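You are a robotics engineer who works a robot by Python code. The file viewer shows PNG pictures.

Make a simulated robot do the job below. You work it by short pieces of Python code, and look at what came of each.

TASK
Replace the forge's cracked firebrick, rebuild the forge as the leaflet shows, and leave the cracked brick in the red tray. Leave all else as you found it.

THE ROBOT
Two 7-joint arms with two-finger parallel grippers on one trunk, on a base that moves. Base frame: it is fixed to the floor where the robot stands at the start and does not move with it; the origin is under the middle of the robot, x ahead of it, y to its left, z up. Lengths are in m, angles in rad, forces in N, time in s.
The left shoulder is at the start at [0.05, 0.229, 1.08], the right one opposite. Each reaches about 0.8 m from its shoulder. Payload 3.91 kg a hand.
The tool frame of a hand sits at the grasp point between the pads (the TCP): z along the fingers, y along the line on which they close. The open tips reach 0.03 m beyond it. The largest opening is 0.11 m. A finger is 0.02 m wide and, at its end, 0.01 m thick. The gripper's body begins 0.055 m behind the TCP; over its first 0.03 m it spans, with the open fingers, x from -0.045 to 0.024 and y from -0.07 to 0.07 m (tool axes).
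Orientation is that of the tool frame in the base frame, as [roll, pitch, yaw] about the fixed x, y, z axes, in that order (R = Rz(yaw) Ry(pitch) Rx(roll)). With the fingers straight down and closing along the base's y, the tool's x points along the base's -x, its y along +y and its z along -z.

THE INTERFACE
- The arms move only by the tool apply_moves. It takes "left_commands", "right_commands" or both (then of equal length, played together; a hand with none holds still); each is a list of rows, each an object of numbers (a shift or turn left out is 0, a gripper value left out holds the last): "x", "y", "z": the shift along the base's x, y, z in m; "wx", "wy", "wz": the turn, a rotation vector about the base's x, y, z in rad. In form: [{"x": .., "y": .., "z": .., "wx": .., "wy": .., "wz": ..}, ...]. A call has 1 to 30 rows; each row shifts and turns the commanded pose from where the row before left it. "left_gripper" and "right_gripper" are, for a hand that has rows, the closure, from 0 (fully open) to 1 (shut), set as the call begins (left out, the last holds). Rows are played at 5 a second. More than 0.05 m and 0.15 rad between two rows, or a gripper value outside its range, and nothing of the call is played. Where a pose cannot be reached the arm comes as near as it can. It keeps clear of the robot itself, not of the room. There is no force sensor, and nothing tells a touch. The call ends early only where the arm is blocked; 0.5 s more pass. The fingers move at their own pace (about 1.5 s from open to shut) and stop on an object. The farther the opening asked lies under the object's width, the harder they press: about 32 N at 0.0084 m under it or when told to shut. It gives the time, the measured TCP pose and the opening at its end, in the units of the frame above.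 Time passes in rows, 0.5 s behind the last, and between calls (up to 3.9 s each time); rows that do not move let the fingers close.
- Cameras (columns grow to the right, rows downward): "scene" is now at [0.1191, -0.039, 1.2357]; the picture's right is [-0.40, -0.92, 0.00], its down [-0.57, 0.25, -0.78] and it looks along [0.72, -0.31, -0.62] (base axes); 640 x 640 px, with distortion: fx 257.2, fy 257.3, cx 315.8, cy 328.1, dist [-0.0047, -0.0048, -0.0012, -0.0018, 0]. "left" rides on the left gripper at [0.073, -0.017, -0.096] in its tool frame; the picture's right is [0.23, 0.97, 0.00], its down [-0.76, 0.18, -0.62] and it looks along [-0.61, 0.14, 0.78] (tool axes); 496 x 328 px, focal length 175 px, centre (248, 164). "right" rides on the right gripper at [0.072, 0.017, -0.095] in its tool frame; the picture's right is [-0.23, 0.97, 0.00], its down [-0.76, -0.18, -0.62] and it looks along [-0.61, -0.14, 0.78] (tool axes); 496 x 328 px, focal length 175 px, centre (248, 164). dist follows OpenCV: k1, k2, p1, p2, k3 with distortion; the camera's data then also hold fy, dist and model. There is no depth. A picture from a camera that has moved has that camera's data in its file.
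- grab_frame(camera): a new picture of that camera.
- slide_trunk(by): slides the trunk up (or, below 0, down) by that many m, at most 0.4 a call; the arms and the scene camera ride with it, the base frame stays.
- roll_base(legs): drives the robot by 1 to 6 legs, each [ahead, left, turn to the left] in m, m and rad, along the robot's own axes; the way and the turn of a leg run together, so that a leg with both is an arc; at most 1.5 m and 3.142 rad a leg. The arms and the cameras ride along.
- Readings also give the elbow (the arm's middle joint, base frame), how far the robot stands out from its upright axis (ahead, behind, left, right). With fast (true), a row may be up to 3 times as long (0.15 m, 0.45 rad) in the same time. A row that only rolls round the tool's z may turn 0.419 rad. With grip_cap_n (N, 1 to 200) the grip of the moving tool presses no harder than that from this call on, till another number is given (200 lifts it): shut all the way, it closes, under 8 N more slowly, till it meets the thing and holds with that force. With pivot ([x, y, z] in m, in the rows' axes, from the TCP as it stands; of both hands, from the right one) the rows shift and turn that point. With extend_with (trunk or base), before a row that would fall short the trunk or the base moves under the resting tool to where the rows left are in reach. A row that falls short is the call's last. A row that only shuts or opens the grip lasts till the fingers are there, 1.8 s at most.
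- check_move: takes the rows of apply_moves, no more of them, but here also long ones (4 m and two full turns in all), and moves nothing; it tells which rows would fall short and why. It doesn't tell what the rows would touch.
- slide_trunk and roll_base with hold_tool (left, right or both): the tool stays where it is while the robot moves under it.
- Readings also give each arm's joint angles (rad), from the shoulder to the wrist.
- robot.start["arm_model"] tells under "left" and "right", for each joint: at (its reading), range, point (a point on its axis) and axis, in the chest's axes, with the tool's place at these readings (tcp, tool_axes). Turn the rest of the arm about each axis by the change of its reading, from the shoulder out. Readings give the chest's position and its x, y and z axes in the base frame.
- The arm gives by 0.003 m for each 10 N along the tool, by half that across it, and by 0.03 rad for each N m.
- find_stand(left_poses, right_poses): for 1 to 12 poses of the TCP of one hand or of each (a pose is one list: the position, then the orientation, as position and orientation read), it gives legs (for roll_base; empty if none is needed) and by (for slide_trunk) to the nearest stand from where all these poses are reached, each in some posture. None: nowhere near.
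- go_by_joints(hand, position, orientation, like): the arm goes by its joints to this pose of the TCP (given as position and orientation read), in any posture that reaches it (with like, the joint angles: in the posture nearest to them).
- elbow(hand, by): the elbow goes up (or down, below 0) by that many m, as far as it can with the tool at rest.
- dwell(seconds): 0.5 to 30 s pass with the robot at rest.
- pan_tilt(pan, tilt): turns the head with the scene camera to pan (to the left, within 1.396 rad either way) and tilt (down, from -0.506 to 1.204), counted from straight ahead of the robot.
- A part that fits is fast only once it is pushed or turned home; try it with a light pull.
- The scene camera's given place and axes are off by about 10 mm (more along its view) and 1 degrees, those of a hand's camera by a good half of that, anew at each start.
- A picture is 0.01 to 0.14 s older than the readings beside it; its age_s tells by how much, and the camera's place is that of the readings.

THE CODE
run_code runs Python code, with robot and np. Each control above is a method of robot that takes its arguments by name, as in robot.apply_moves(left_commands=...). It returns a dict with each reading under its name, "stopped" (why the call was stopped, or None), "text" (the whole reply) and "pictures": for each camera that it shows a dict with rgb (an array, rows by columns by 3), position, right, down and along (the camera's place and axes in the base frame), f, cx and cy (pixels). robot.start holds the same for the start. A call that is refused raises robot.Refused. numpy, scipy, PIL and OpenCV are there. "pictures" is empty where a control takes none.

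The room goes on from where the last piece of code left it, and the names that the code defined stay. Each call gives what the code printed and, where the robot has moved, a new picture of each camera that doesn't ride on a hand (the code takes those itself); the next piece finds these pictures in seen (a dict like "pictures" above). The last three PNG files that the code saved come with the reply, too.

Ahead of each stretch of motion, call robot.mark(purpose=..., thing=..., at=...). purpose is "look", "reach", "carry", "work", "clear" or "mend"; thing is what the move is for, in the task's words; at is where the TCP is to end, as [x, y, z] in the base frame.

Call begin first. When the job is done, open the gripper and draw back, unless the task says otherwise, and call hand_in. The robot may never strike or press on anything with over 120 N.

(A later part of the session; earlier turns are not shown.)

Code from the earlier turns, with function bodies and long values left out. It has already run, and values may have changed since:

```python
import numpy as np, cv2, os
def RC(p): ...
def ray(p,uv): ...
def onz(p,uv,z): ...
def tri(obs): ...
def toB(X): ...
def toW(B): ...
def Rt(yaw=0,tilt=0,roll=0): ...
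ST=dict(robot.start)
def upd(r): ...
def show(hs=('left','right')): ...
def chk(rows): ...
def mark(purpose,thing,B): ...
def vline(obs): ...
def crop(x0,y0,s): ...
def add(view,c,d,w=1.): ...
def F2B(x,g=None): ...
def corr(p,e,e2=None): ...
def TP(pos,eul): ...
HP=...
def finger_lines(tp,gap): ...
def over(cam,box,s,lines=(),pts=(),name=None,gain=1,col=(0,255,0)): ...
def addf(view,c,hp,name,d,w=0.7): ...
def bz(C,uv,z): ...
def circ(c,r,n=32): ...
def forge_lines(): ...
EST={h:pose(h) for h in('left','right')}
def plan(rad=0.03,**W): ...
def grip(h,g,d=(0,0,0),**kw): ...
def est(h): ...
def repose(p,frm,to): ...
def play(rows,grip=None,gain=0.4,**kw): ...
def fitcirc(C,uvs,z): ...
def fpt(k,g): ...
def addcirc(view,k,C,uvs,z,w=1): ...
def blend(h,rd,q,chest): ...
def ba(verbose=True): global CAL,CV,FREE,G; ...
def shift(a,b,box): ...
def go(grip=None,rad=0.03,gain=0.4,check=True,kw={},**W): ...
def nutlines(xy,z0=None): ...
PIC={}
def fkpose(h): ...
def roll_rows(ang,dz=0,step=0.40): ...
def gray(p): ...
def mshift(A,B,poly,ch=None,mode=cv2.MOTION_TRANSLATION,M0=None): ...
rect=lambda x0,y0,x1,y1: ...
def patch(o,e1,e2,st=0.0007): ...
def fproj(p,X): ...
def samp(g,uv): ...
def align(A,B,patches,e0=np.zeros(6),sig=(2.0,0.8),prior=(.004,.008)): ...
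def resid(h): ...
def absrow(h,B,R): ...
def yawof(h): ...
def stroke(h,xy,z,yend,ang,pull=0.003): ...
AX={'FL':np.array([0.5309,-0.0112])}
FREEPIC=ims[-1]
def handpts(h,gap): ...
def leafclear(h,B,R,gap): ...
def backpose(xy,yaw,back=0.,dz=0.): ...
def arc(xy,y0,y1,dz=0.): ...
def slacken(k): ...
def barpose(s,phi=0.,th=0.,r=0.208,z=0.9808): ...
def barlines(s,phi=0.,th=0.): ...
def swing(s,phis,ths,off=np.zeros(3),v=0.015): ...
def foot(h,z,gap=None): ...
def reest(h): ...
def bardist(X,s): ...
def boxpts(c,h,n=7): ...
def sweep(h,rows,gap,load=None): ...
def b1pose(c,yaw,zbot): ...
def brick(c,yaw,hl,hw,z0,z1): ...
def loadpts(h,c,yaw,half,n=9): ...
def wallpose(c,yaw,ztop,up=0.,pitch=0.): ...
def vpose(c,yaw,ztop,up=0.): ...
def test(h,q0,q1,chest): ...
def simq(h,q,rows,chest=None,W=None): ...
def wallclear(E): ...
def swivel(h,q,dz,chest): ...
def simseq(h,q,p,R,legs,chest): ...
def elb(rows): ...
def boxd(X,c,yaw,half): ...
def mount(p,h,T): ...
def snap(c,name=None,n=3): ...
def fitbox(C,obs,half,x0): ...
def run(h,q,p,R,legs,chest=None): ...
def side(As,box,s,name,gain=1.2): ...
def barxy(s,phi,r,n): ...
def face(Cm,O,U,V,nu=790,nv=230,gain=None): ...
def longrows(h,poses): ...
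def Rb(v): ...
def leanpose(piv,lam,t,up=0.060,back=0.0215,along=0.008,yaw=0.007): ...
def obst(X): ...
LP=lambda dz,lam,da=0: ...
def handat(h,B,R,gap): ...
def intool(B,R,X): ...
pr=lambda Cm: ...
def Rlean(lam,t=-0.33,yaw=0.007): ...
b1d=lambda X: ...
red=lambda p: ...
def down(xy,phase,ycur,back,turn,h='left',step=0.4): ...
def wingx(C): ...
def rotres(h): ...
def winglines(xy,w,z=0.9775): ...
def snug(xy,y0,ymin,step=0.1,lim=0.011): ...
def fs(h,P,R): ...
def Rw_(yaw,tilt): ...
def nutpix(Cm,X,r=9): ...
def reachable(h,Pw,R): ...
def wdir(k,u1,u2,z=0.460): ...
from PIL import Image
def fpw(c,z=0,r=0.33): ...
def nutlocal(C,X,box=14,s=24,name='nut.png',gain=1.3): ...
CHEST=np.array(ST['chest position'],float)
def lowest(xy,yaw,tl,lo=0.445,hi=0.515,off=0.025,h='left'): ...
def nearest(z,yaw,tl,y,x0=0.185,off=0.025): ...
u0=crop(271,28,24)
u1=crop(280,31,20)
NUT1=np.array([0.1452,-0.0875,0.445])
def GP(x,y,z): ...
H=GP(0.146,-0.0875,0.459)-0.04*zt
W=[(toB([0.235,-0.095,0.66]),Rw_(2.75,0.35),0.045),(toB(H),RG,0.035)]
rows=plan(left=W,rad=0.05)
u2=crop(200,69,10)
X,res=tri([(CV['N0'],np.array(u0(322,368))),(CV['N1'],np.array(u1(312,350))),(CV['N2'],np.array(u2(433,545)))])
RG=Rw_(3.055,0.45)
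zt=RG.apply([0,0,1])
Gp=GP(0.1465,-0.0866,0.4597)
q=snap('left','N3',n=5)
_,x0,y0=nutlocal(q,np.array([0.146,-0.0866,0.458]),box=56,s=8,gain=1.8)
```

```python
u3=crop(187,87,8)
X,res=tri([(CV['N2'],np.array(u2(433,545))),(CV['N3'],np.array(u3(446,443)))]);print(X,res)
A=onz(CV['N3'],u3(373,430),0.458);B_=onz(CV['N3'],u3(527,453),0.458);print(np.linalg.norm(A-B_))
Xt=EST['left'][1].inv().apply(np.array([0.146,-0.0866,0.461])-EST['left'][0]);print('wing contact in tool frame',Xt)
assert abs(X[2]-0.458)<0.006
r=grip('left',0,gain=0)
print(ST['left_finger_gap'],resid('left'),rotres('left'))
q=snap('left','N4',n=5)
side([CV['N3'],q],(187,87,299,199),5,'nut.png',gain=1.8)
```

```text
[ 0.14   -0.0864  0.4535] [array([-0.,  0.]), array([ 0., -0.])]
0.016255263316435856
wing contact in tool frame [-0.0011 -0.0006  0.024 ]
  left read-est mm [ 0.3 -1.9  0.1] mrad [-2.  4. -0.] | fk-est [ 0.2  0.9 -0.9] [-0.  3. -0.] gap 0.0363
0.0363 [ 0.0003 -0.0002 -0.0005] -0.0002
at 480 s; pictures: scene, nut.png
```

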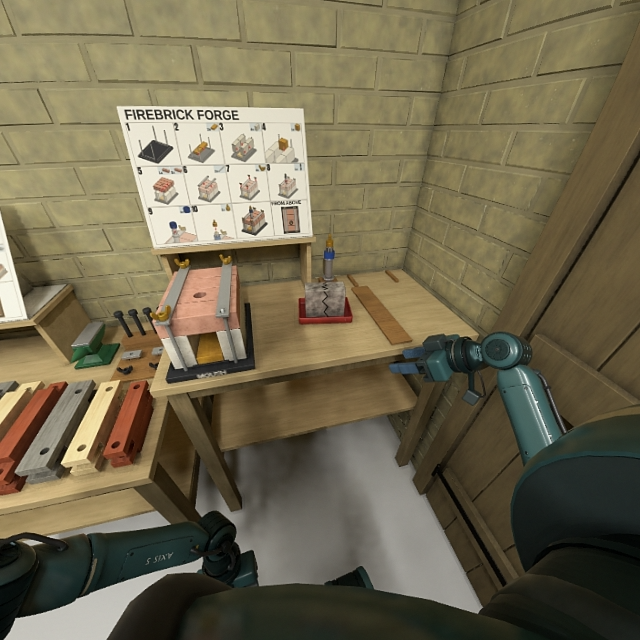

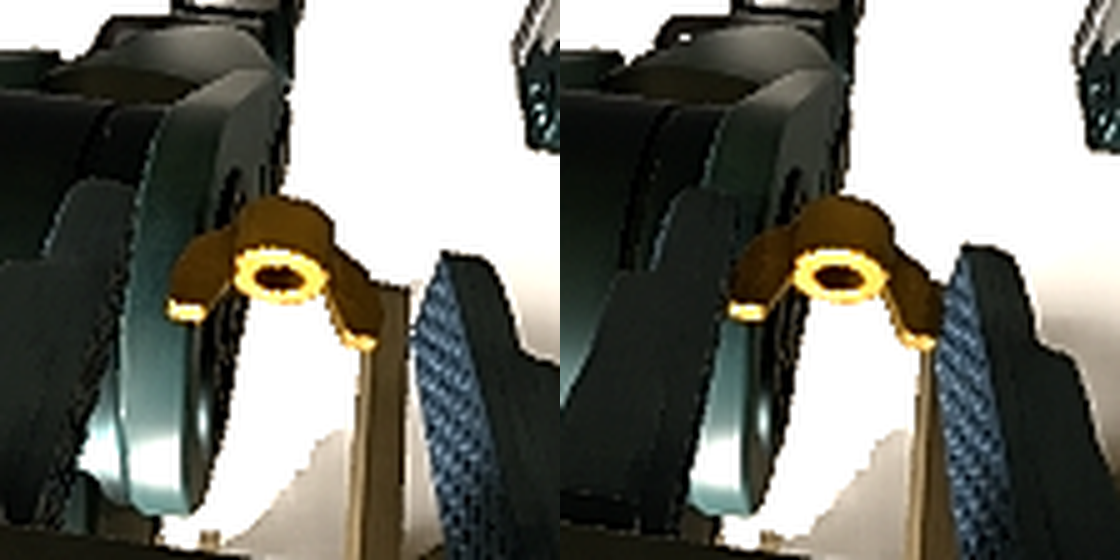

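```python
C=CV['N4'];p,R=EST['left']
def tl_(P): return toB(p+R.apply(np.array(P,float)))
g=0.0365/2
pad=lambda s:[tl_([x,s*g,z]) for x,z in((0.01,0.01),(0.01,0.03),(-0.01,0.03),(-0.01,0.01))]
over(C,(207,112,287,172),14,lines=[pad(1),pad(-1)],name='nut.png',gain=2.2)
over(PIC['FLheld'] if isinstance(PIC['FLheld'],dict) else C,(207,112,287,172),14,name='ref.png',gain=2.2)
def ony(C,uv,y):
    o,d=ray(C,uv);o=R.inv().apply(o-p);d=R.inv().apply(d);return o+d*(y-o[1])/d[1]
A=onz(CV['N3'],u3(270,465),0.46);B_=onz(CV['N3'],u3(612,505),0.46);print(np.linalg.norm(A-B_),(A+B_)/2,CV['N3']['position'])
```

```text
0.03694924824172695 [ 0.1417 -0.0864  0.46  ] [ 0.2712 -0.083   0.5383]
at 480 s; pictures: nut.png, ref.png
```

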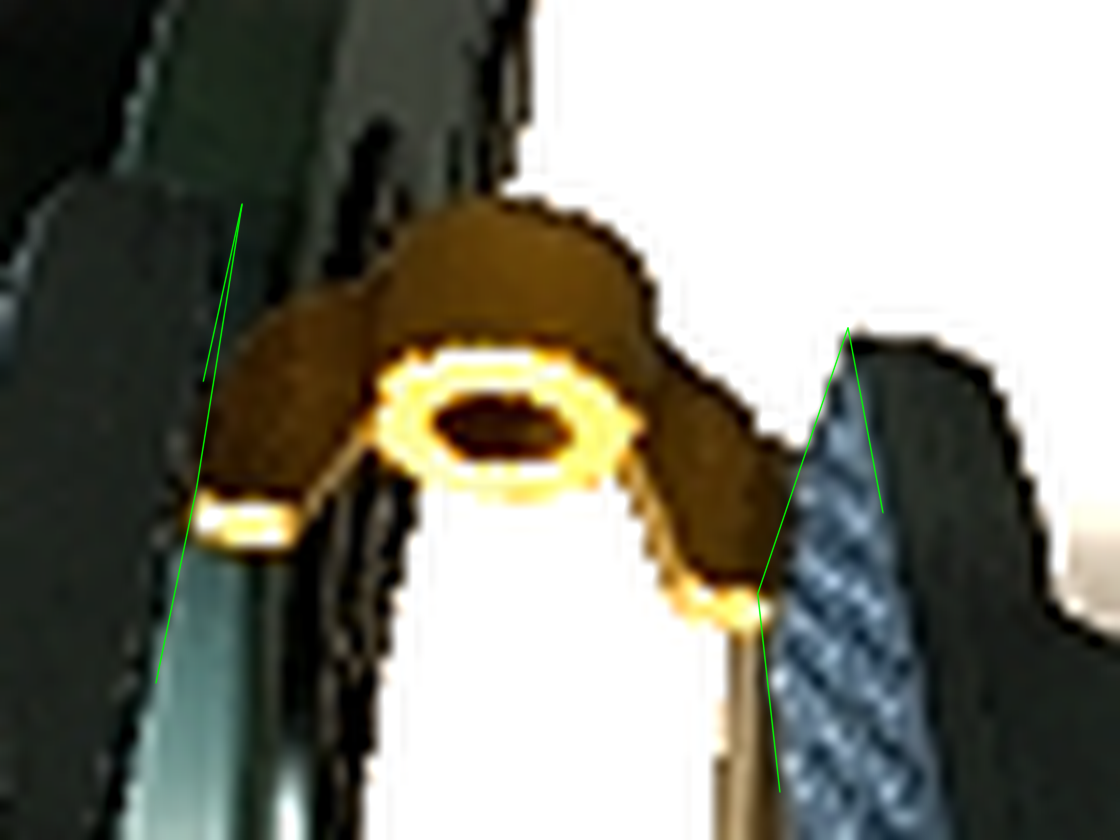

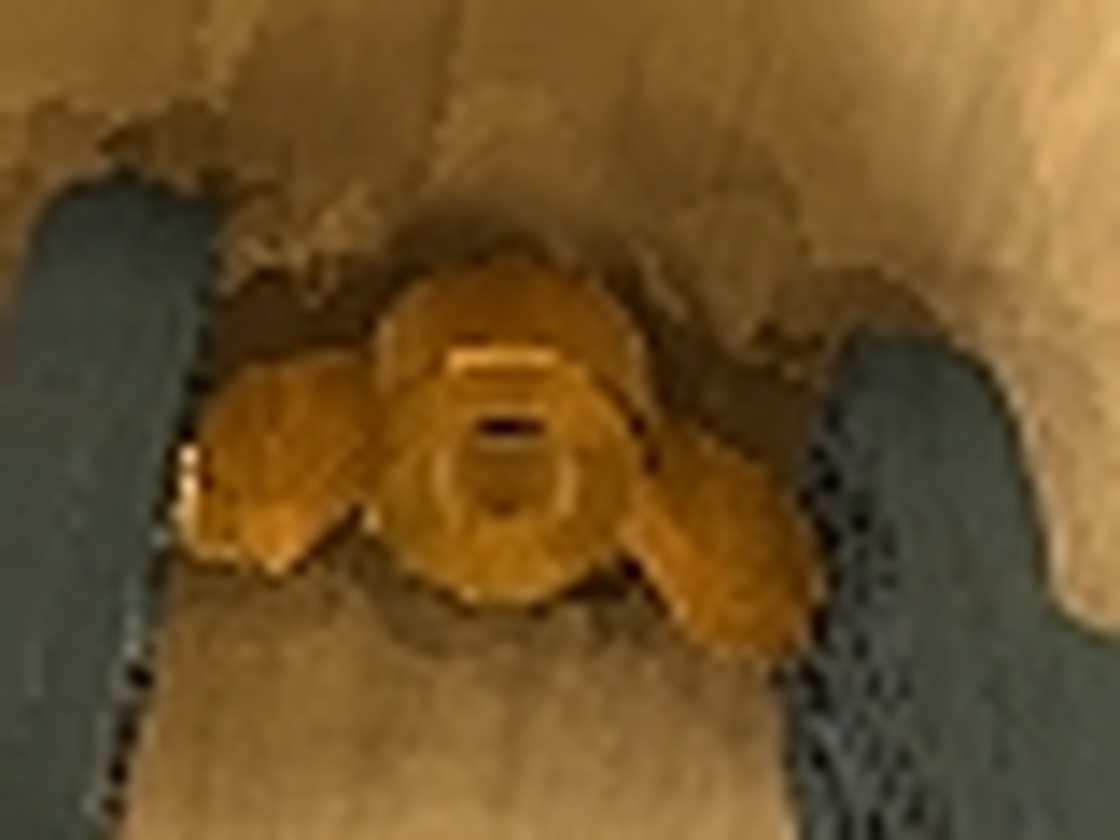

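```python
p,R=EST['left']
PIC['FRheld0']=CV['N4']
r=go(left=[(toB(p+[0.012,0,0.035]),None,0.012)])
q=snap('left','N5',n=5)
side([CV['N4'],q],(207,112,287,172),8,'nut.png',gain=2.0)
show(('left',))
```

```text
left n 5  |J6| max 0.96 end [0.19  0.142 0.907] q [ 0.97  0.22 -2.17  1.26 -1.54  0.96  1.  ]
  left read-est mm [ 2.  -0.1 -0. ] mrad [-3.  2. -2.] | fk-est [ 1.   0.7 -0.9] [-0.  2. -1.] gap 0.0363
left B [ 0.184  -0.058   0.5171] z [-0.437 -0.04  -0.899] yaw -3.058 gap 0.0363 elbB [0.192 0.14  0.905] q [0.972, 0.215, -2.166, 1.257, -1.538, 0.965, 1.002]
t 481.2 stopped None chest [-0.0552 -0.1838  1.0877]
at 481 s; pictures: scene, nut.png
```

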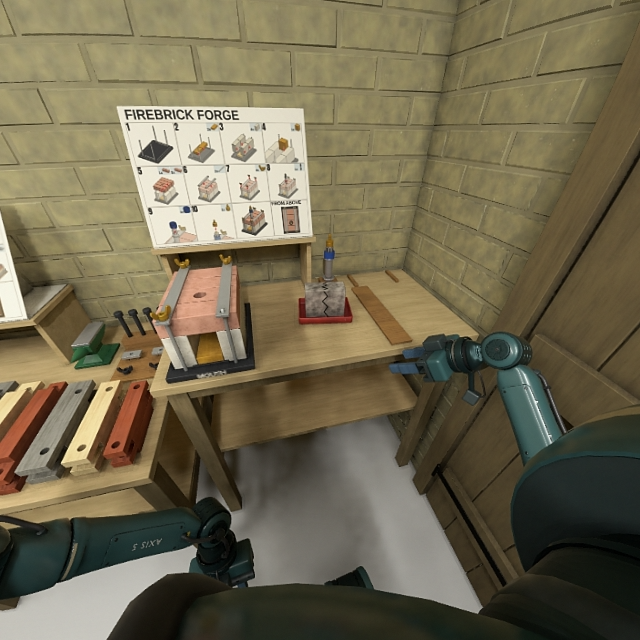

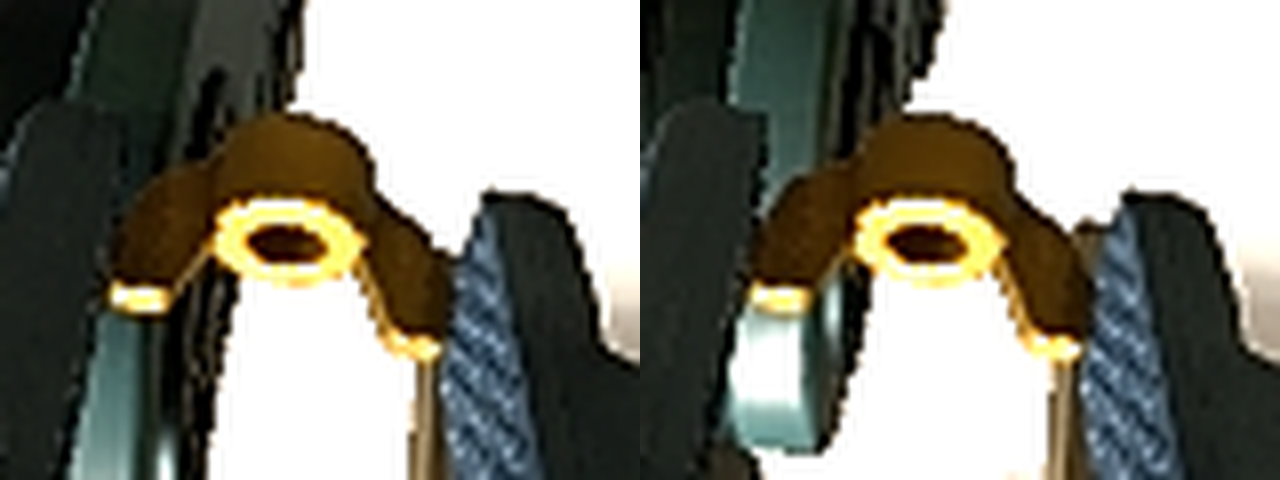

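```python
q0=np.array(ST['left_joint angles']);p,R=EST['left']
D=np.array([0.297,-0.110,0.17])
for yw,xy in ((1.57,(0.59,-0.222)),(1.57,(0.60,-0.235)),(2.0,(0.58,-0.235)),(1.2,(0.60,-0.24))):
    RS=Rt(yw,0.45);S=np.array([*xy,0.838])
    T=S+[0,0,0.19]-toB(D)
    print('yaw',yw,T.round(3))
    q1,p1,R1=simseq('left',q0,p,R,[('up',[(toB([0.235,-0.10,0.68]),Rt(2.5,0.45)),(T,RS)])],CHEST)
    q2,p2,R2=simseq('left',q1,p1+D,R1,[('set',[(S,RS)])],CHEST+D)
    X=toB(toW(S)+RS.apply(handpts('left',0.05)));o=obst(X);print({k:o[k] for k in('cracked','rodFR','wallR','zmin')},'roof',boxd(X,np.array([0.652,-0.0637,0.927]),0.007,[0.114,0.079,0.0223]))
```

```text
yaw 1.57 [ 0.279 -0.164  0.858]
up       n15 J6 0.99 J2 -0.15 J4 1.66 | clear 0.712 at [0.263 0.037 1.127] end [0.263 0.037 1.127] q [ 1.72 -0.15 -1.88  1.65 -1.44  1.68  0.01]
set      n 7 J6 1.42 J2 -0.28 J4 1.64 | clear 0.622 at [ 0.563 -0.058  1.18 ] end [ 0.563 -0.058  1.18 ] q [ 1.34 -0.28 -2.21  1.33 -1.69  1.42 -0.03]
{'cracked': 0.0444, 'rodFR': 0.078, 'wallR': 0.0556, 'zmin': 0.8066} roof 0.06204731944483259
yaw 1.57 [ 0.289 -0.177  0.858]
up       n15 J6 0.99 J2 -0.19 J4 1.61 | clear 0.699 at [0.262 0.024 1.124] end [0.262 0.024 1.124] q [ 1.71 -0.19 -1.88  1.57 -1.44  1.69 -0.02]
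set      n 7 J6 1.43 J2 -0.32 J4 1.56 | clear 0.608 at [ 0.559 -0.071  1.177] end [ 0.559 -0.071  1.177] q [ 1.33 -0.32 -2.2   1.24 -1.67  1.43 -0.07]
{'cracked': 0.029, 'rodFR': 0.0933, 'wallR': 0.0687, 'zmin': 0.8066} roof 0.07511700037446788
yaw 2.0 [ 0.269 -0.177  0.858]
up       n13 J6 0.99 J2 -0.16 J4 1.62 | clear 0.709 at [0.264 0.034 1.113] end [0.264 0.034 1.113] q [ 1.67 -0.16 -1.85  1.54 -1.3   1.7   0.35]
set      n 7 J6 1.45 J2 -0.29 J4 1.53 | clear 0.618 at [ 0.559 -0.061  1.168] end [ 0.559 -0.061  1.168] q [ 1.3  -0.29 -2.15  1.21 -1.54  1.45  0.24]
{'cracked': 0.0094, 'rodFR': 0.0989, 'wallR': 0.0564, 'zmin': 0.8066} roof 0.0651786015045588
yaw 1.2 [ 0.289 -0.182  0.858]
up       n18 J6 0.99 J2 -0.20 J4 1.68 | clear 0.697 at [0.261 0.022 1.135] end [0.261 0.022 1.135] q [ 1.75 -0.2  -1.89  1.68 -1.55  1.63 -0.27]
set      n 7 J6 1.38 J2 -0.33 J4 1.67 | clear 0.606 at [ 0.561 -0.074  1.186] end [ 0.561 -0.074  1.186] q [ 1.36 -0.33 -2.24  1.36 -1.8   1.38 -0.27]
{'cracked': 0.0397, 'rodFR': 0.0915, 'wallR': 0.0626, 'zmin': 0.8066} roof 0.0711766470648386
at 481 s; pictures: none, as the robot has not moved
```

```python
RS=Rt(1.57,0.45);S=np.array([0.59,-0.222,0.838])
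mark('mend','fallen wing nut',S)
r=go(left=[(toB([0.235,-0.10,0.68]),Rt(2.5,0.45),0.035),(np.array([0.279,-0.164,0.858]),RS,0.035)],rad=0.06)
assert ST['left_finger_gap']>0.035
r=upd(robot.slide_trunk(by=0.17))
CHEST=np.array(ST['chest position'],float)
reest('left');reest('right');show()
q=snap('left','N6',n=3)
side([CV['N4'],q],(207,112,287,172),8,'nut.png',gain=1.5)
print(ST['robot x, y, heading'],ST['chest position'],ST['stands out'],ST['trunk travel left (down, up)'])
```

```text
left n 15  |J6| max 1.68 end [0.263 0.037 1.127] q [ 1.72 -0.15 -1.88  1.65 -1.44  1.68  0.01]
  left read-est mm [ 0.4 -0.8  1.2] mrad [ 3. -1.  2.] | fk-est [-0.1 -0.6 -0.4] [ 1. -2.  0.] gap 0.0363
left B [ 0.2793 -0.1641  1.0271] z [-0.     0.438 -0.899] yaw 1.574 gap 0.0363 elbB [0.264 0.035 1.296] q [1.719, -0.155, -1.883, 1.646, -1.436, 1.681, 0.017]
right B [ 0.4326 -0.5053  0.9981] z [ 0.646  0.442 -0.622] yaw 0.595 gap 0.0549 elbB [ 0.043 -0.544  0.985] q [-0.11, 0.452, 0.555, 2.002, 1.068, -1.367, -0.618]
t 487.3 stopped None chest [-0.0549 -0.1836  1.2576]
[-0.0884, -0.1705, 0.001] [-0.0855, -0.1715, 1.2576] [0.469, 0.295, 0.295, 0.513] [-0.478, 0.025]
at 487 s; pictures: scene, nut.png
```

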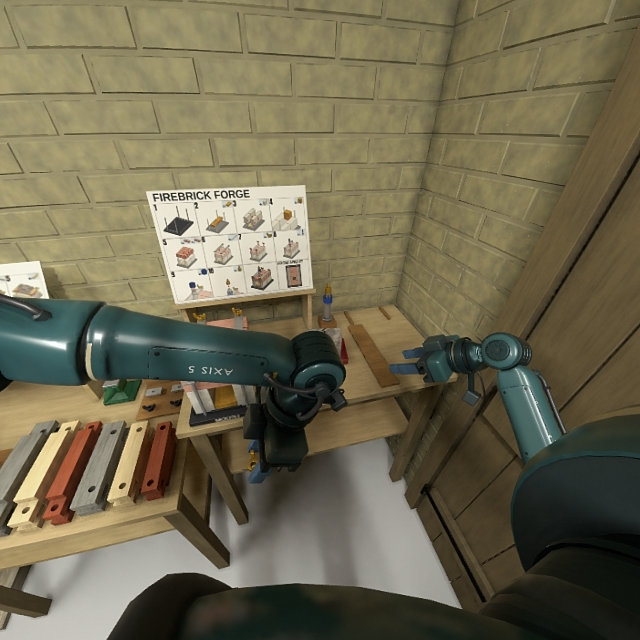

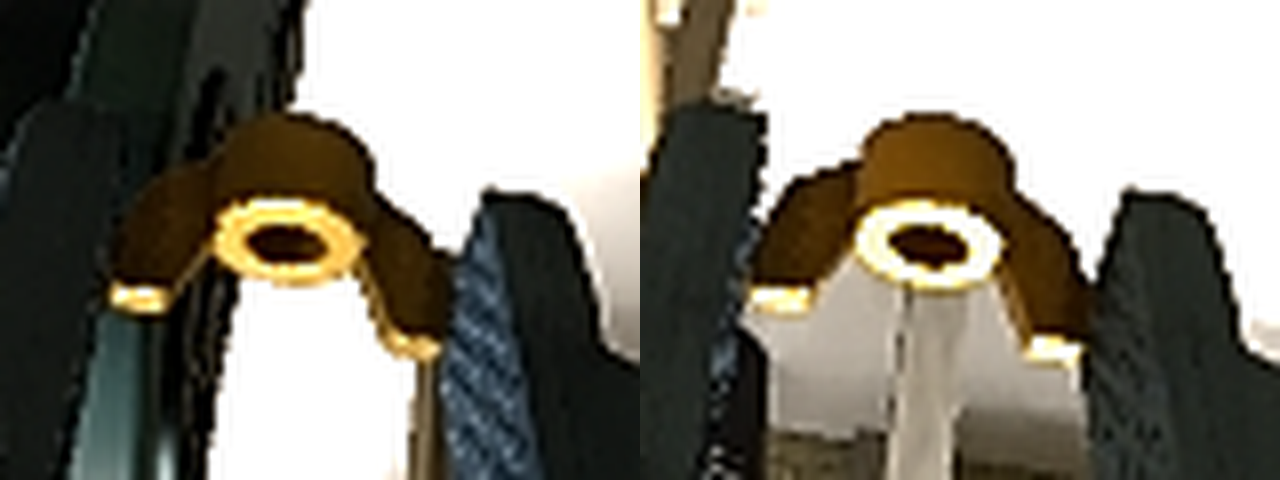

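```python
r=upd(robot.roll_base(legs=[[0.298,-0.110,0.0]]))
CHEST=np.array(ST['chest position'],float)
reest('left');reest('right');show()
print(r['stopped'],ST['robot x, y, heading'],ST['chest position'],ST['chest axes'])
q=snap('left','N7',n=5)
L=[circ([*AX[k],0.9553],0.0045) for k in AX]+[circ([0.6235,-0.0648,0.9493],0.014)]
over(q,(0,0,496,328),2.5,lines=L,name='left.png')
qr=snap('right','R_after',n=5)
side([CV['pre_right'],qr],(130,0,400,180),2.4,'right.png',gain=1.2)
```

```text
left B [ 0.5877 -0.222   1.0277] z [-0.     0.438 -0.899] yaw 1.574 gap 0.0363 elbB [ 0.57  -0.019  1.295] q [1.721, -0.152, -1.881, 1.648, -1.436, 1.681, 0.016]
right B [ 0.7408 -0.5619  0.9997] z [ 0.646  0.442 -0.622] yaw 0.595 gap 0.0549 elbB [ 0.351 -0.609  0.983] q [-0.11, 0.454, 0.555, 2.004, 1.068, -1.368, -0.614]
t 489.8 stopped None chest [ 0.2528 -0.2422  1.2578]
None [0.208, -0.2826, -0.003] [0.2076, -0.2819, 1.2578] [[1.0, -0.0021, 0.0001], [0.0021, 1.0, -0.0001], [-0.0001, 0.0001, 1.0]]
at 490 s; pictures: scene, left.png, right.png
```

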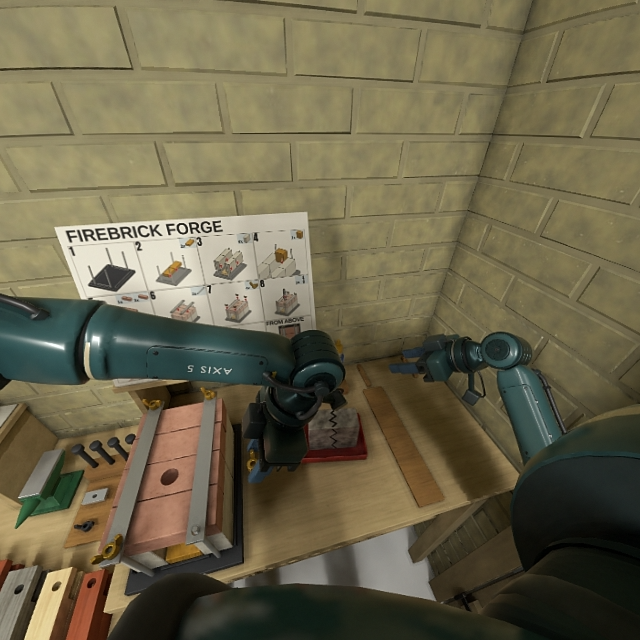

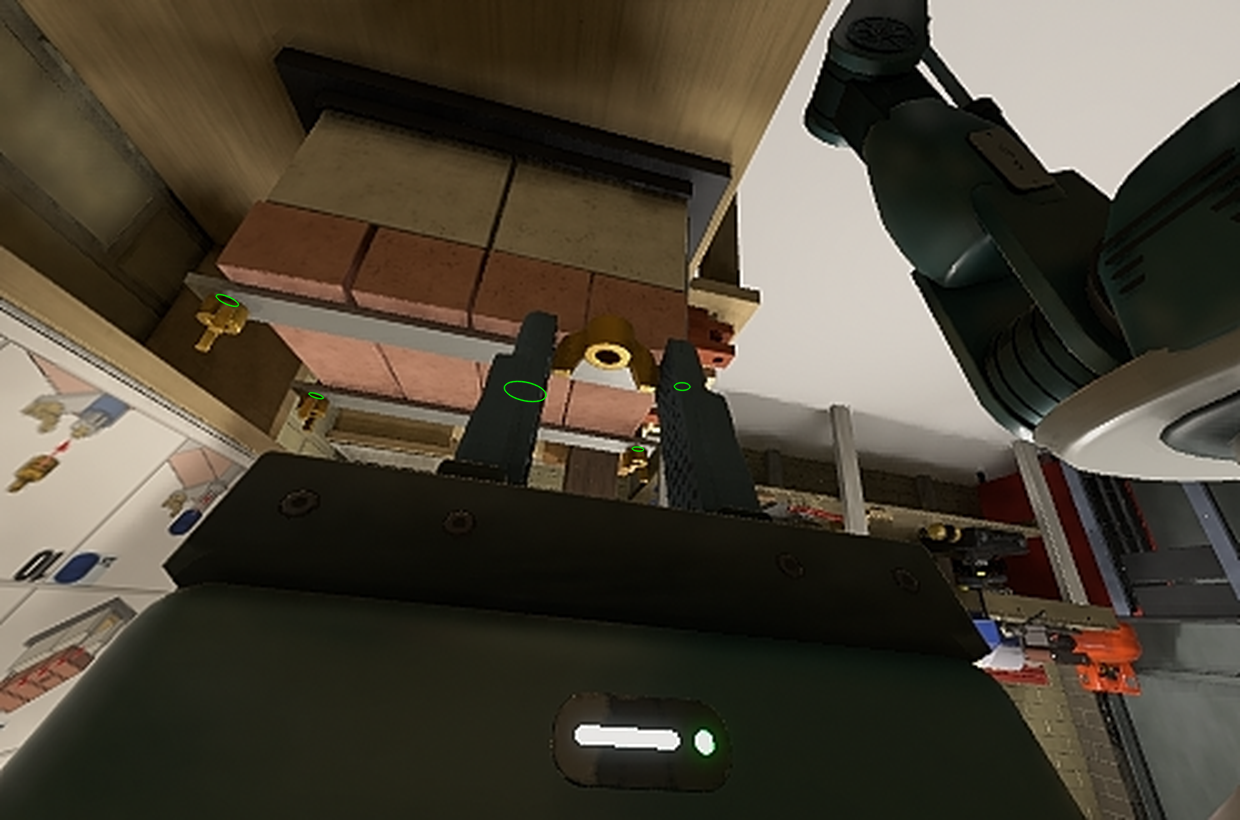

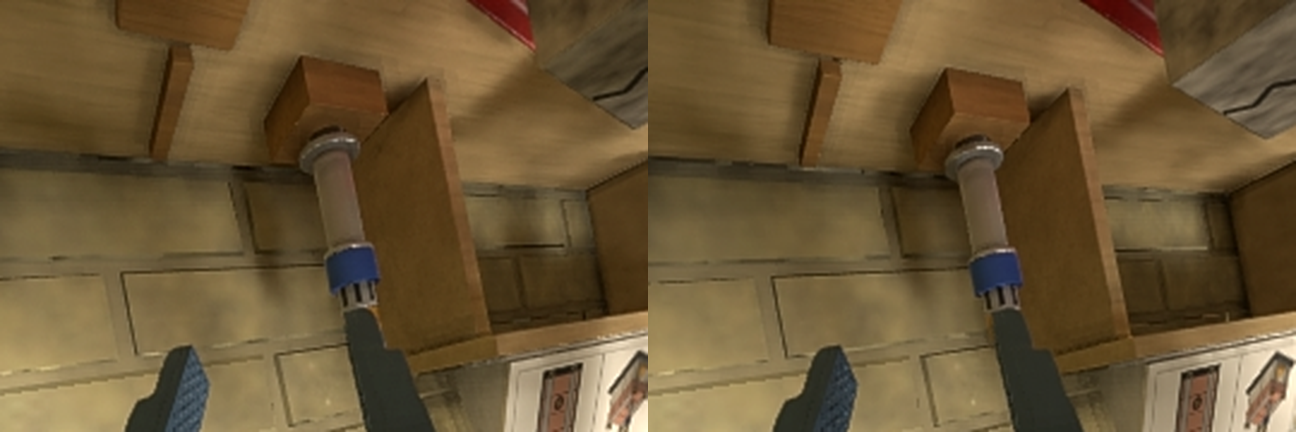

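```python
S=np.array([0.585,-0.235,0.8385])
X=toB(toW(S)+RS.apply(handpts('left',0.05)));o=obst(X);print({k:o[k] for k in('cracked','rodFR','wallR','zmin')})
mark('mend','fallen wing nut',S)
r=go(left=[(S+[0,0,0.02],RS,0.035),(S,RS,0.008)],rad=0.01)
print(resid('left'),rotres('left'))
q=snap('left','N8',n=5)
side([CV['N4'],q],(207,102,287,172),8,'nut.png',gain=1.8)
```

```text
{'cracked': 0.0407, 'rodFR': 0.0898, 'wallR': 0.0686, 'zmin': 0.8071}
left n 9  |J6| max 1.66 end [ 0.557 -0.07   1.178] q [ 1.33 -0.31 -2.2   1.3  -1.68  1.43 -0.03]
  left read-est mm [-1.4 -0.4 -0.3] mrad [ 3. -1.  2.] | fk-est [-1.   0.   0.3] [ 2. -2.  4.] gap 0.0363
[-0.0007 -0.0001  0.    ] 0.0018
at 493 s; pictures: scene, nut.png
```

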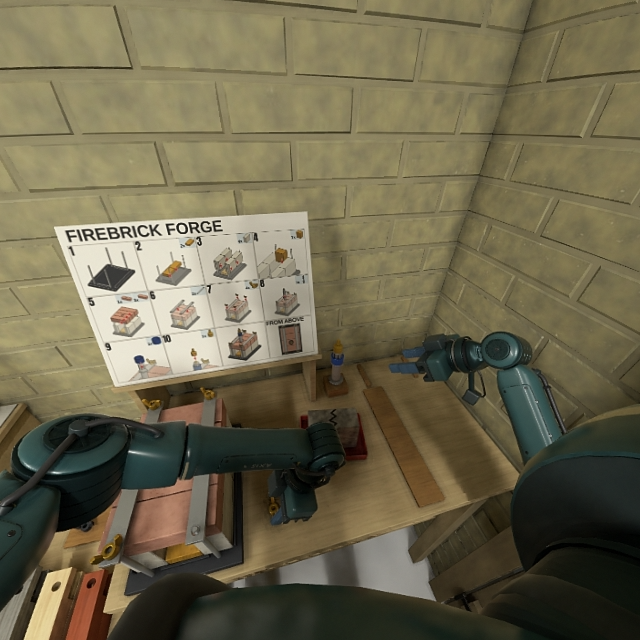

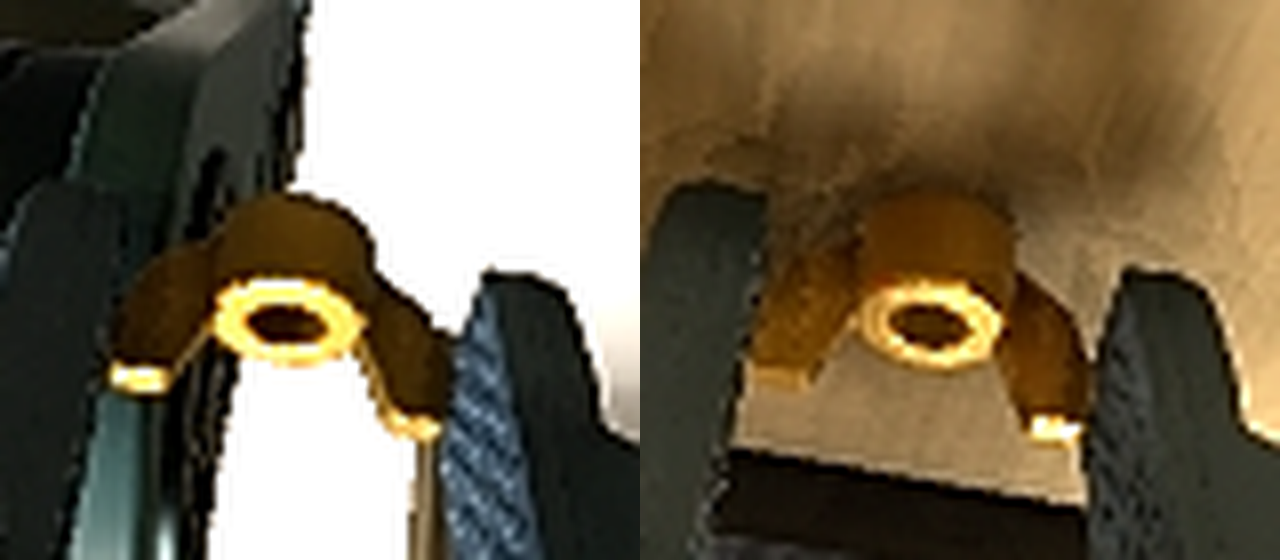

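```python
r=play({'left':[dict(z=-0.0015)]},gain=0);print(resid('left'))
r=grip('left',0.05,gain=0)
q=snap('left','N9',n=3)
r=go(left=[(np.array([0.585,-0.2212,0.8335]),Rt(1.57),0.02)],gain=0.5)
print(resid('left'),est('left'))
q=snap('left','N10',n=5)
side([CV['N9'],q,PIC['FLheld']],(207,102,287,172),5.5,'nut.png',gain=1.8)
```

```text
left read-est mm [ 0.7 -0.4  0.4] mrad [ 2. -1.  3.] | fk-est [-1.1 -0.3  0.5] [1. 1. 2.] gap 0.0363
[-0.0004 -0.0003  0.0004]
  left read-est mm [ 0.7 -0.4  0.4] mrad [ 2. -1.  1.] | fk-est [-0.7  0.   0.5] [ 2. -0.  2.] gap 0.0507
left n 5  |J6| max 1.53 end [0.546 0.051 1.145] q [ 1.22  0.09 -1.97  1.61 -1.96  1.18 -0.07]
  left read-est mm [0.5 0.1 0. ] mrad [-1. -3. -2.] | fk-est [-1.6  0.9  0.2] [-1. -2. -1.] gap 0.0507
[-0.0003  0.0003  0.0001] [ 0.5846 -0.2209  0.8336]
at 495 s; pictures: scene, nut.png
```

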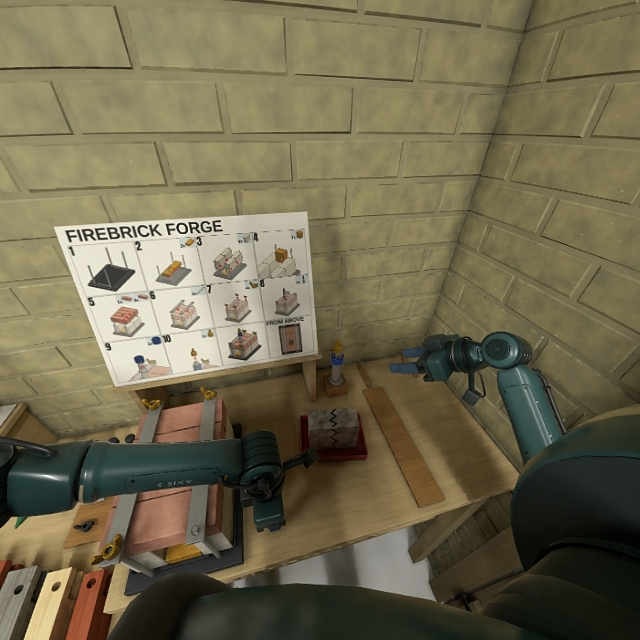

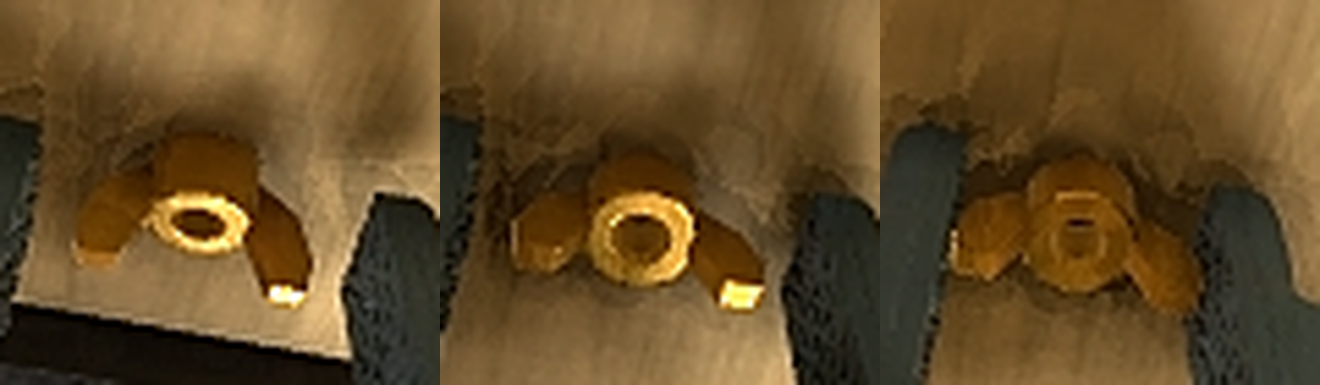

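```python
box=(217,122,277,162)
def hubov(C,T,zs,off=(0,0)):
    p,R=T;t=np.linspace(0,2*np.pi,50)
    return [toB(p+R.apply(np.c_[off[0]+r*np.cos(t),off[1]+r*np.sin(t),np.full(50,z)])) for r,z in zs]
def astool(C):
    return mount(C,'left',EST['left'])
T=EST['left']
h=0.0131
ims=[over(astool(CV['N10']),box,11,lines=hubov(None,T,[(0.0045,0.8336-0.8-h),(0.0082,0.8336-0.8-h)]),gain=1.8),
     over(astool(PIC['FLheld']),box,11,lines=hubov(None,T,[(0.0045,0.8318-0.8-h),(0.0082,0.8318-0.8-h)]),gain=1.8),
     over(astool(FREEPIC),box,11,lines=hubov(None,T,[(0.0045,0.8318-0.8-h),(0.0082,0.8318-0.8-h)]),gain=1.5),
     over(astool(PIC['FR0']),box,11,lines=hubov(None,T,[(0.0045,0.8318-0.8-h),(0.0082,0.8318-0.8-h)]),gain=1.5)]
Image.fromarray(np.vstack([np.hstack(ims[:2]),np.hstack(ims[2:])])).save('nut.png')
```

```text
at 495 s; pictures: nut.png
```

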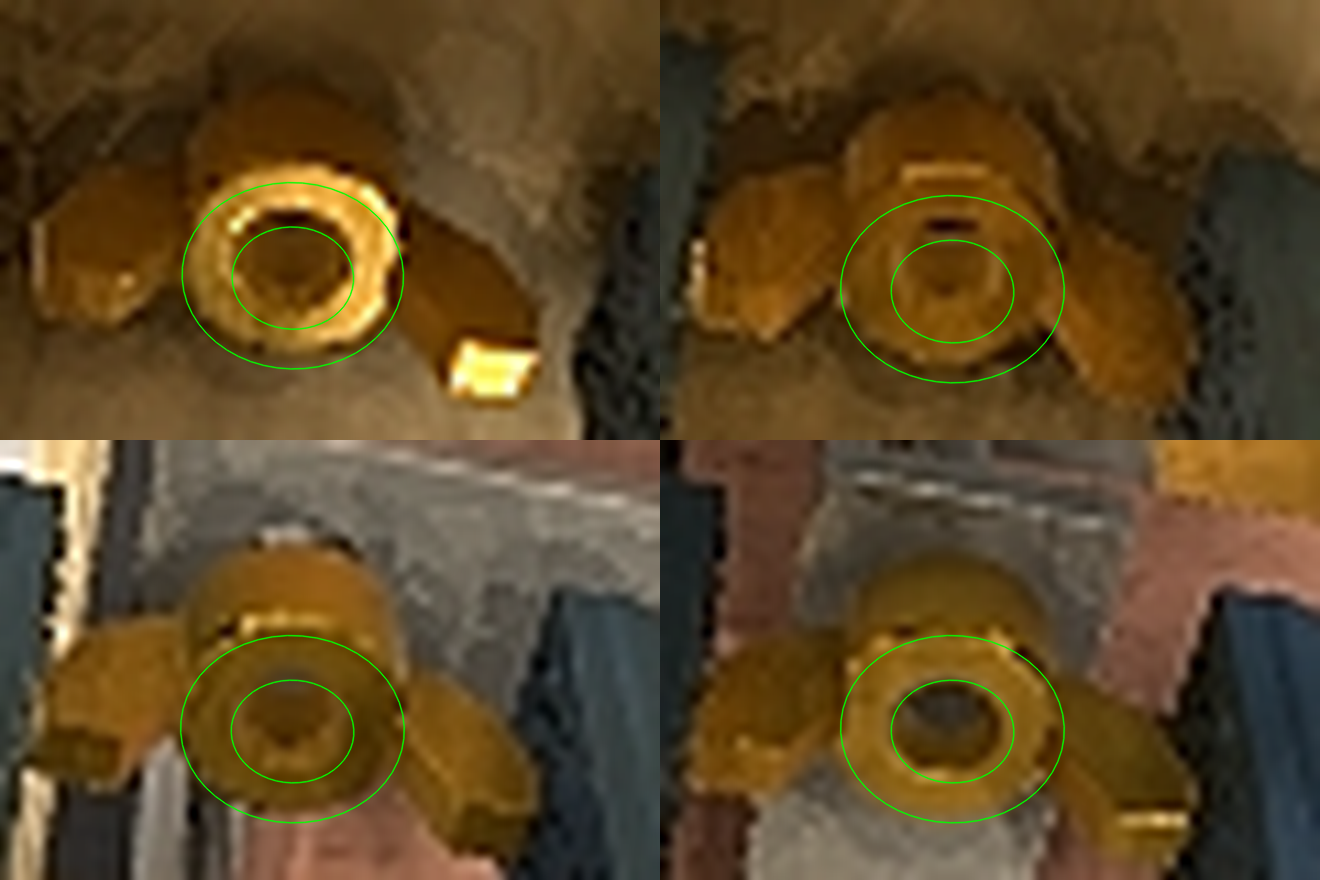

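```python
c=est('left').copy();c[2]=0.8318
mark('reach','wing nut',c)
r=play({'left':[absrow('left',c,Rt(1.555))]},gain=0)
r=grip('left',0,gain=0)
q=snap('left','N11',n=5);PIC['FRheld']=q
ims=[over(astool(C),box,11,lines=hubov(None,EST['left'],[(0.0045,0.8318-0.8-h),(0.0082,0.8318-0.8-h)]),gain=1.8) for C in(q,FREEPIC)]
Image.fromarray(np.hstack(ims)).save('nut.png')
print(resid('left'))
xyFR=np.array(AX['FR'])+[0.0003,0.0001]
W=[(np.array([0.585,-0.221,0.95]),Rt(1.57)),(np.array([0.575,-0.205,1.015]),Rt(2.4)),(np.array([*xyFR,1.02]),Rt(3.9)),(np.array([*xyFR,1.003]),Rt(4.3))]
rows=plan(left=W);elb(rows);print(chk(rows))
rr=rows['left']+roll_rows(-4.71)
o=simq('left',ST['left_joint angles'],rr);print(np.array([x[0] for x in o])[[len(rows['left'])-1,-1]].round(2))
```

```text
left read-est mm [0.8 0.5 0.5] mrad [-2. -4. -1.] | fk-est [-0.2  0.6  0.1] [-1. -4.  1.] gap 0.0507
  left read-est mm [0.8 0.5 0.3] mrad [-2. -4. -1.] | fk-est [-0.4  0.1  0.2] [-2. -4.  0.] gap 0.0365
[0.0001 0.0003 0.0003]
left n 26  |J6| max 1.55 end [0.505 0.179 1.204] q [ 1.38  0.54 -1.63  2.25 -1.8   1.55  2.7 ]
every row is in reach
[[ 1.38  0.54 -1.63  2.25 -1.8   1.55  2.7 ]
 [ 1.64  0.5  -1.88  2.25 -1.7   1.31 -1.97]]
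at 497 s; pictures: scene, nut.png
```

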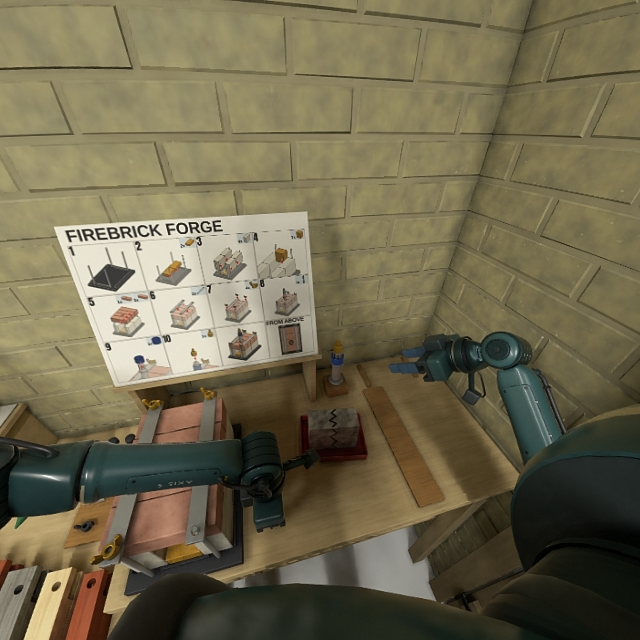

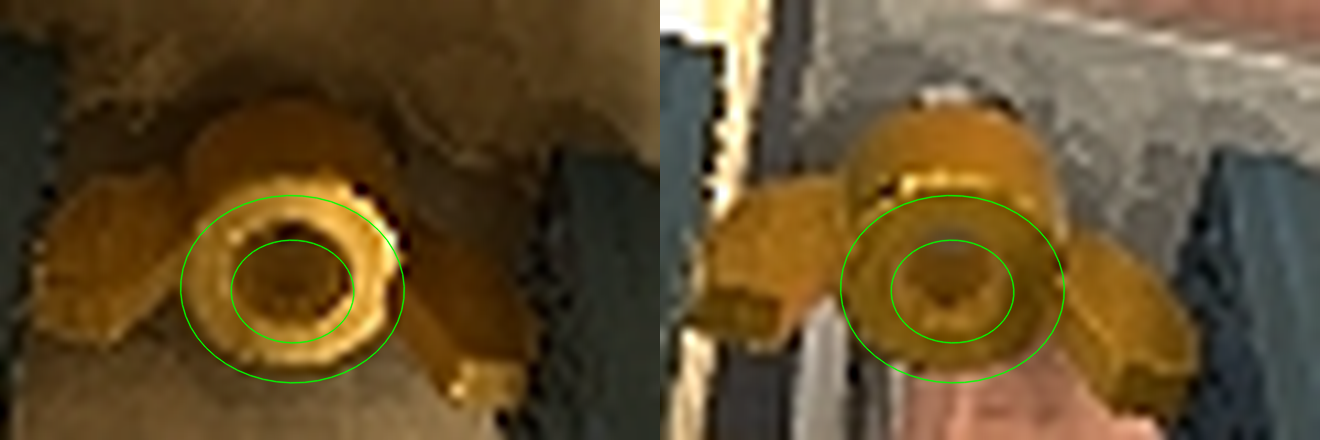

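```python
mark('carry','wing nut',[*xyFR,0.9925])
W[-1]=(np.array([*xyFR,1.004]),Rt(4.3),0.012)
r=go(left=W,gain=0.5)
print(resid('left'),est('left'));show(('left',))
q=snap('left','N12',n=6)
L=[circ([*AX['FR'],0.9553],0.0045),circ([*AX['FR'],0.964],0.004),circ([0.6235,-0.0648,0.9493],0.014)]
over(q,(0,0,496,328),2.5,lines=L+[circ([*AX[k],0.9553],0.01) for k in AX],name='left.png')
Image.fromarray(np.hstack([over(q,(212,92,282,162),9,gain=1.3),over(q,(212,92,282,162),9,lines=L,gain=1.3)])).save('nut.png')
```

```text
left n 26  |J6| max 1.55 end [0.505 0.179 1.205] q [ 1.38  0.54 -1.63  2.25 -1.79  1.55  2.71]
  left read-est mm [-0.2 -0.9 -0.4] mrad [-3. -2. -4.] | fk-est [-1.1  0.4  0.8] [-2. -2. -1.] gap 0.0365
[-0.0003 -0.0001  0.0001] [ 0.5316 -0.1202  1.0042]
left B [ 0.5318 -0.1211  1.0036] z [ 0.002 -0.003 -1.   ] yaw -1.988 gap 0.0365 elbB [0.504 0.177 1.203] q [1.375, 0.546, -1.621, 2.26, -1.798, 1.559, 2.705]
t 502.1 stopped None chest [ 0.2531 -0.2424  1.2563]
at 502 s; pictures: scene, left.png, nut.png
```

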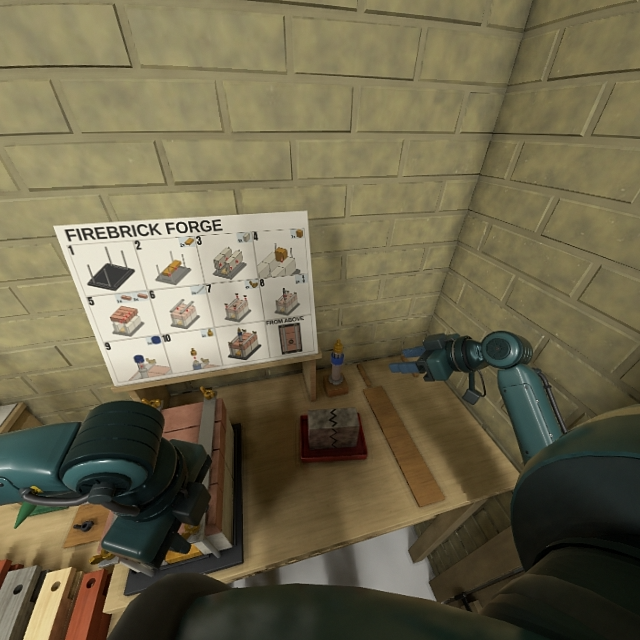

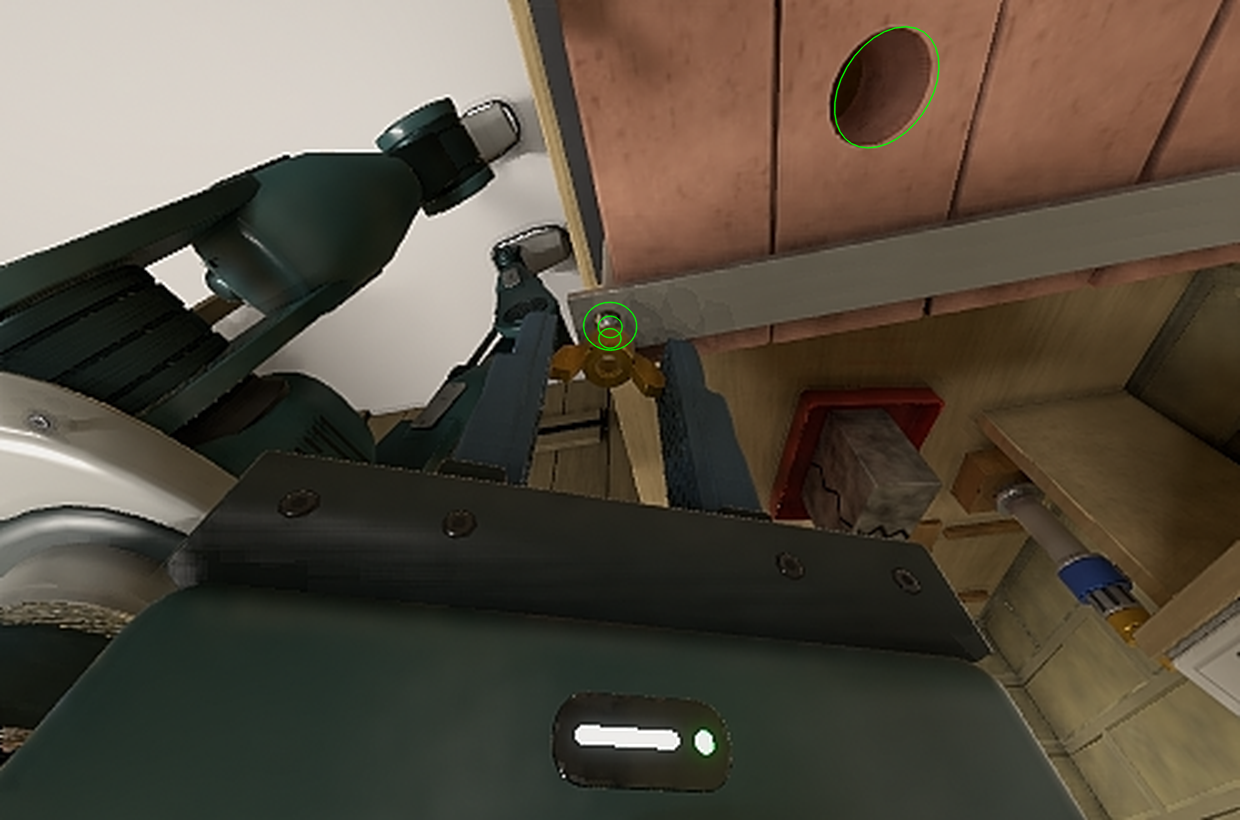

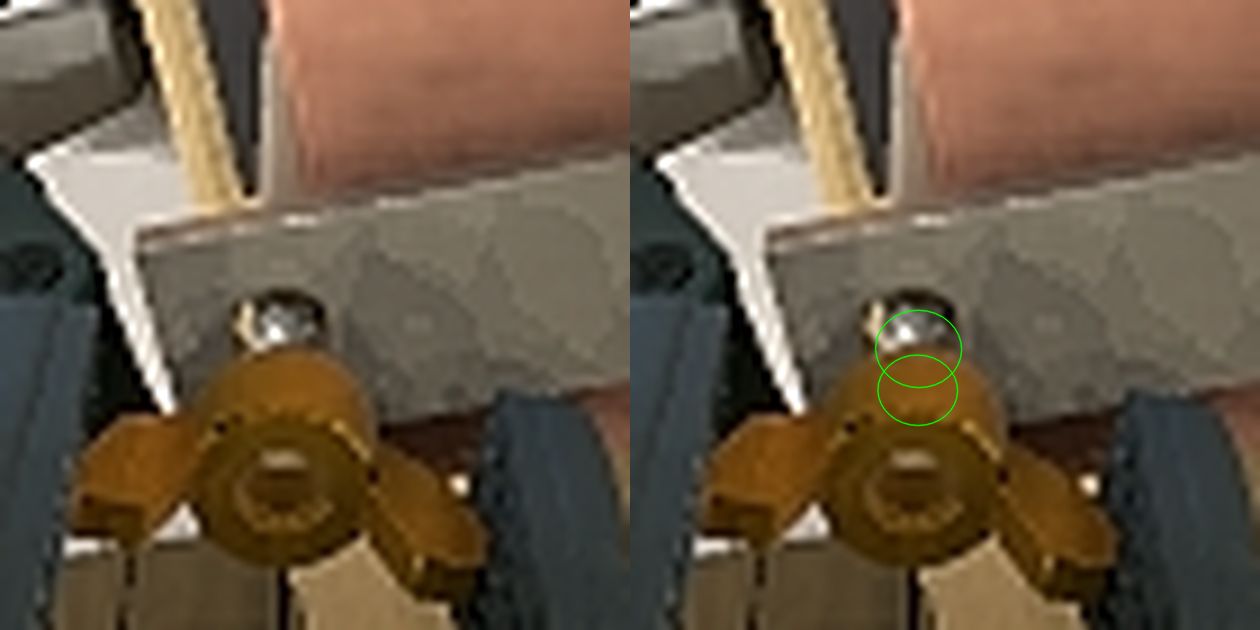

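```python
for k in ('L62','L63','L64'):
    if k in HP: print(k,toB(HP[k][0][0]),HP[k][1])
def hov(C,name,T):
    c=toB(T[0])[:2]
    L=[circ([*c,0.9553],0.005),circ([*c,0.9553],0.004)]
    return np.vstack([over(C,(226,114,262,142),18,gain=1.3),over(C,(226,114,262,142),18,lines=L,gain=1.3)])
Image.fromarray(np.hstack([hov(CV['N12'],'FR',EST['left']),hov(CV['L62'],'FL',HP['L62'][0])])).save('nut.png')
print(AX)
```

```text
L62 [ 0.5303 -0.0115  1.0032] 0.0364
L63 [ 0.5311 -0.0118  0.9925] 0.0364
L64 [ 0.5312 -0.0111  0.9956] 0.0364
{'FL': array([ 0.5309, -0.0112]), 'FR': array([ 0.5317, -0.1203]), 'BR': array([ 0.7741, -0.1189]), 'BL': array([ 0.7733, -0.0098])}
at 502 s; pictures: nut.png
```

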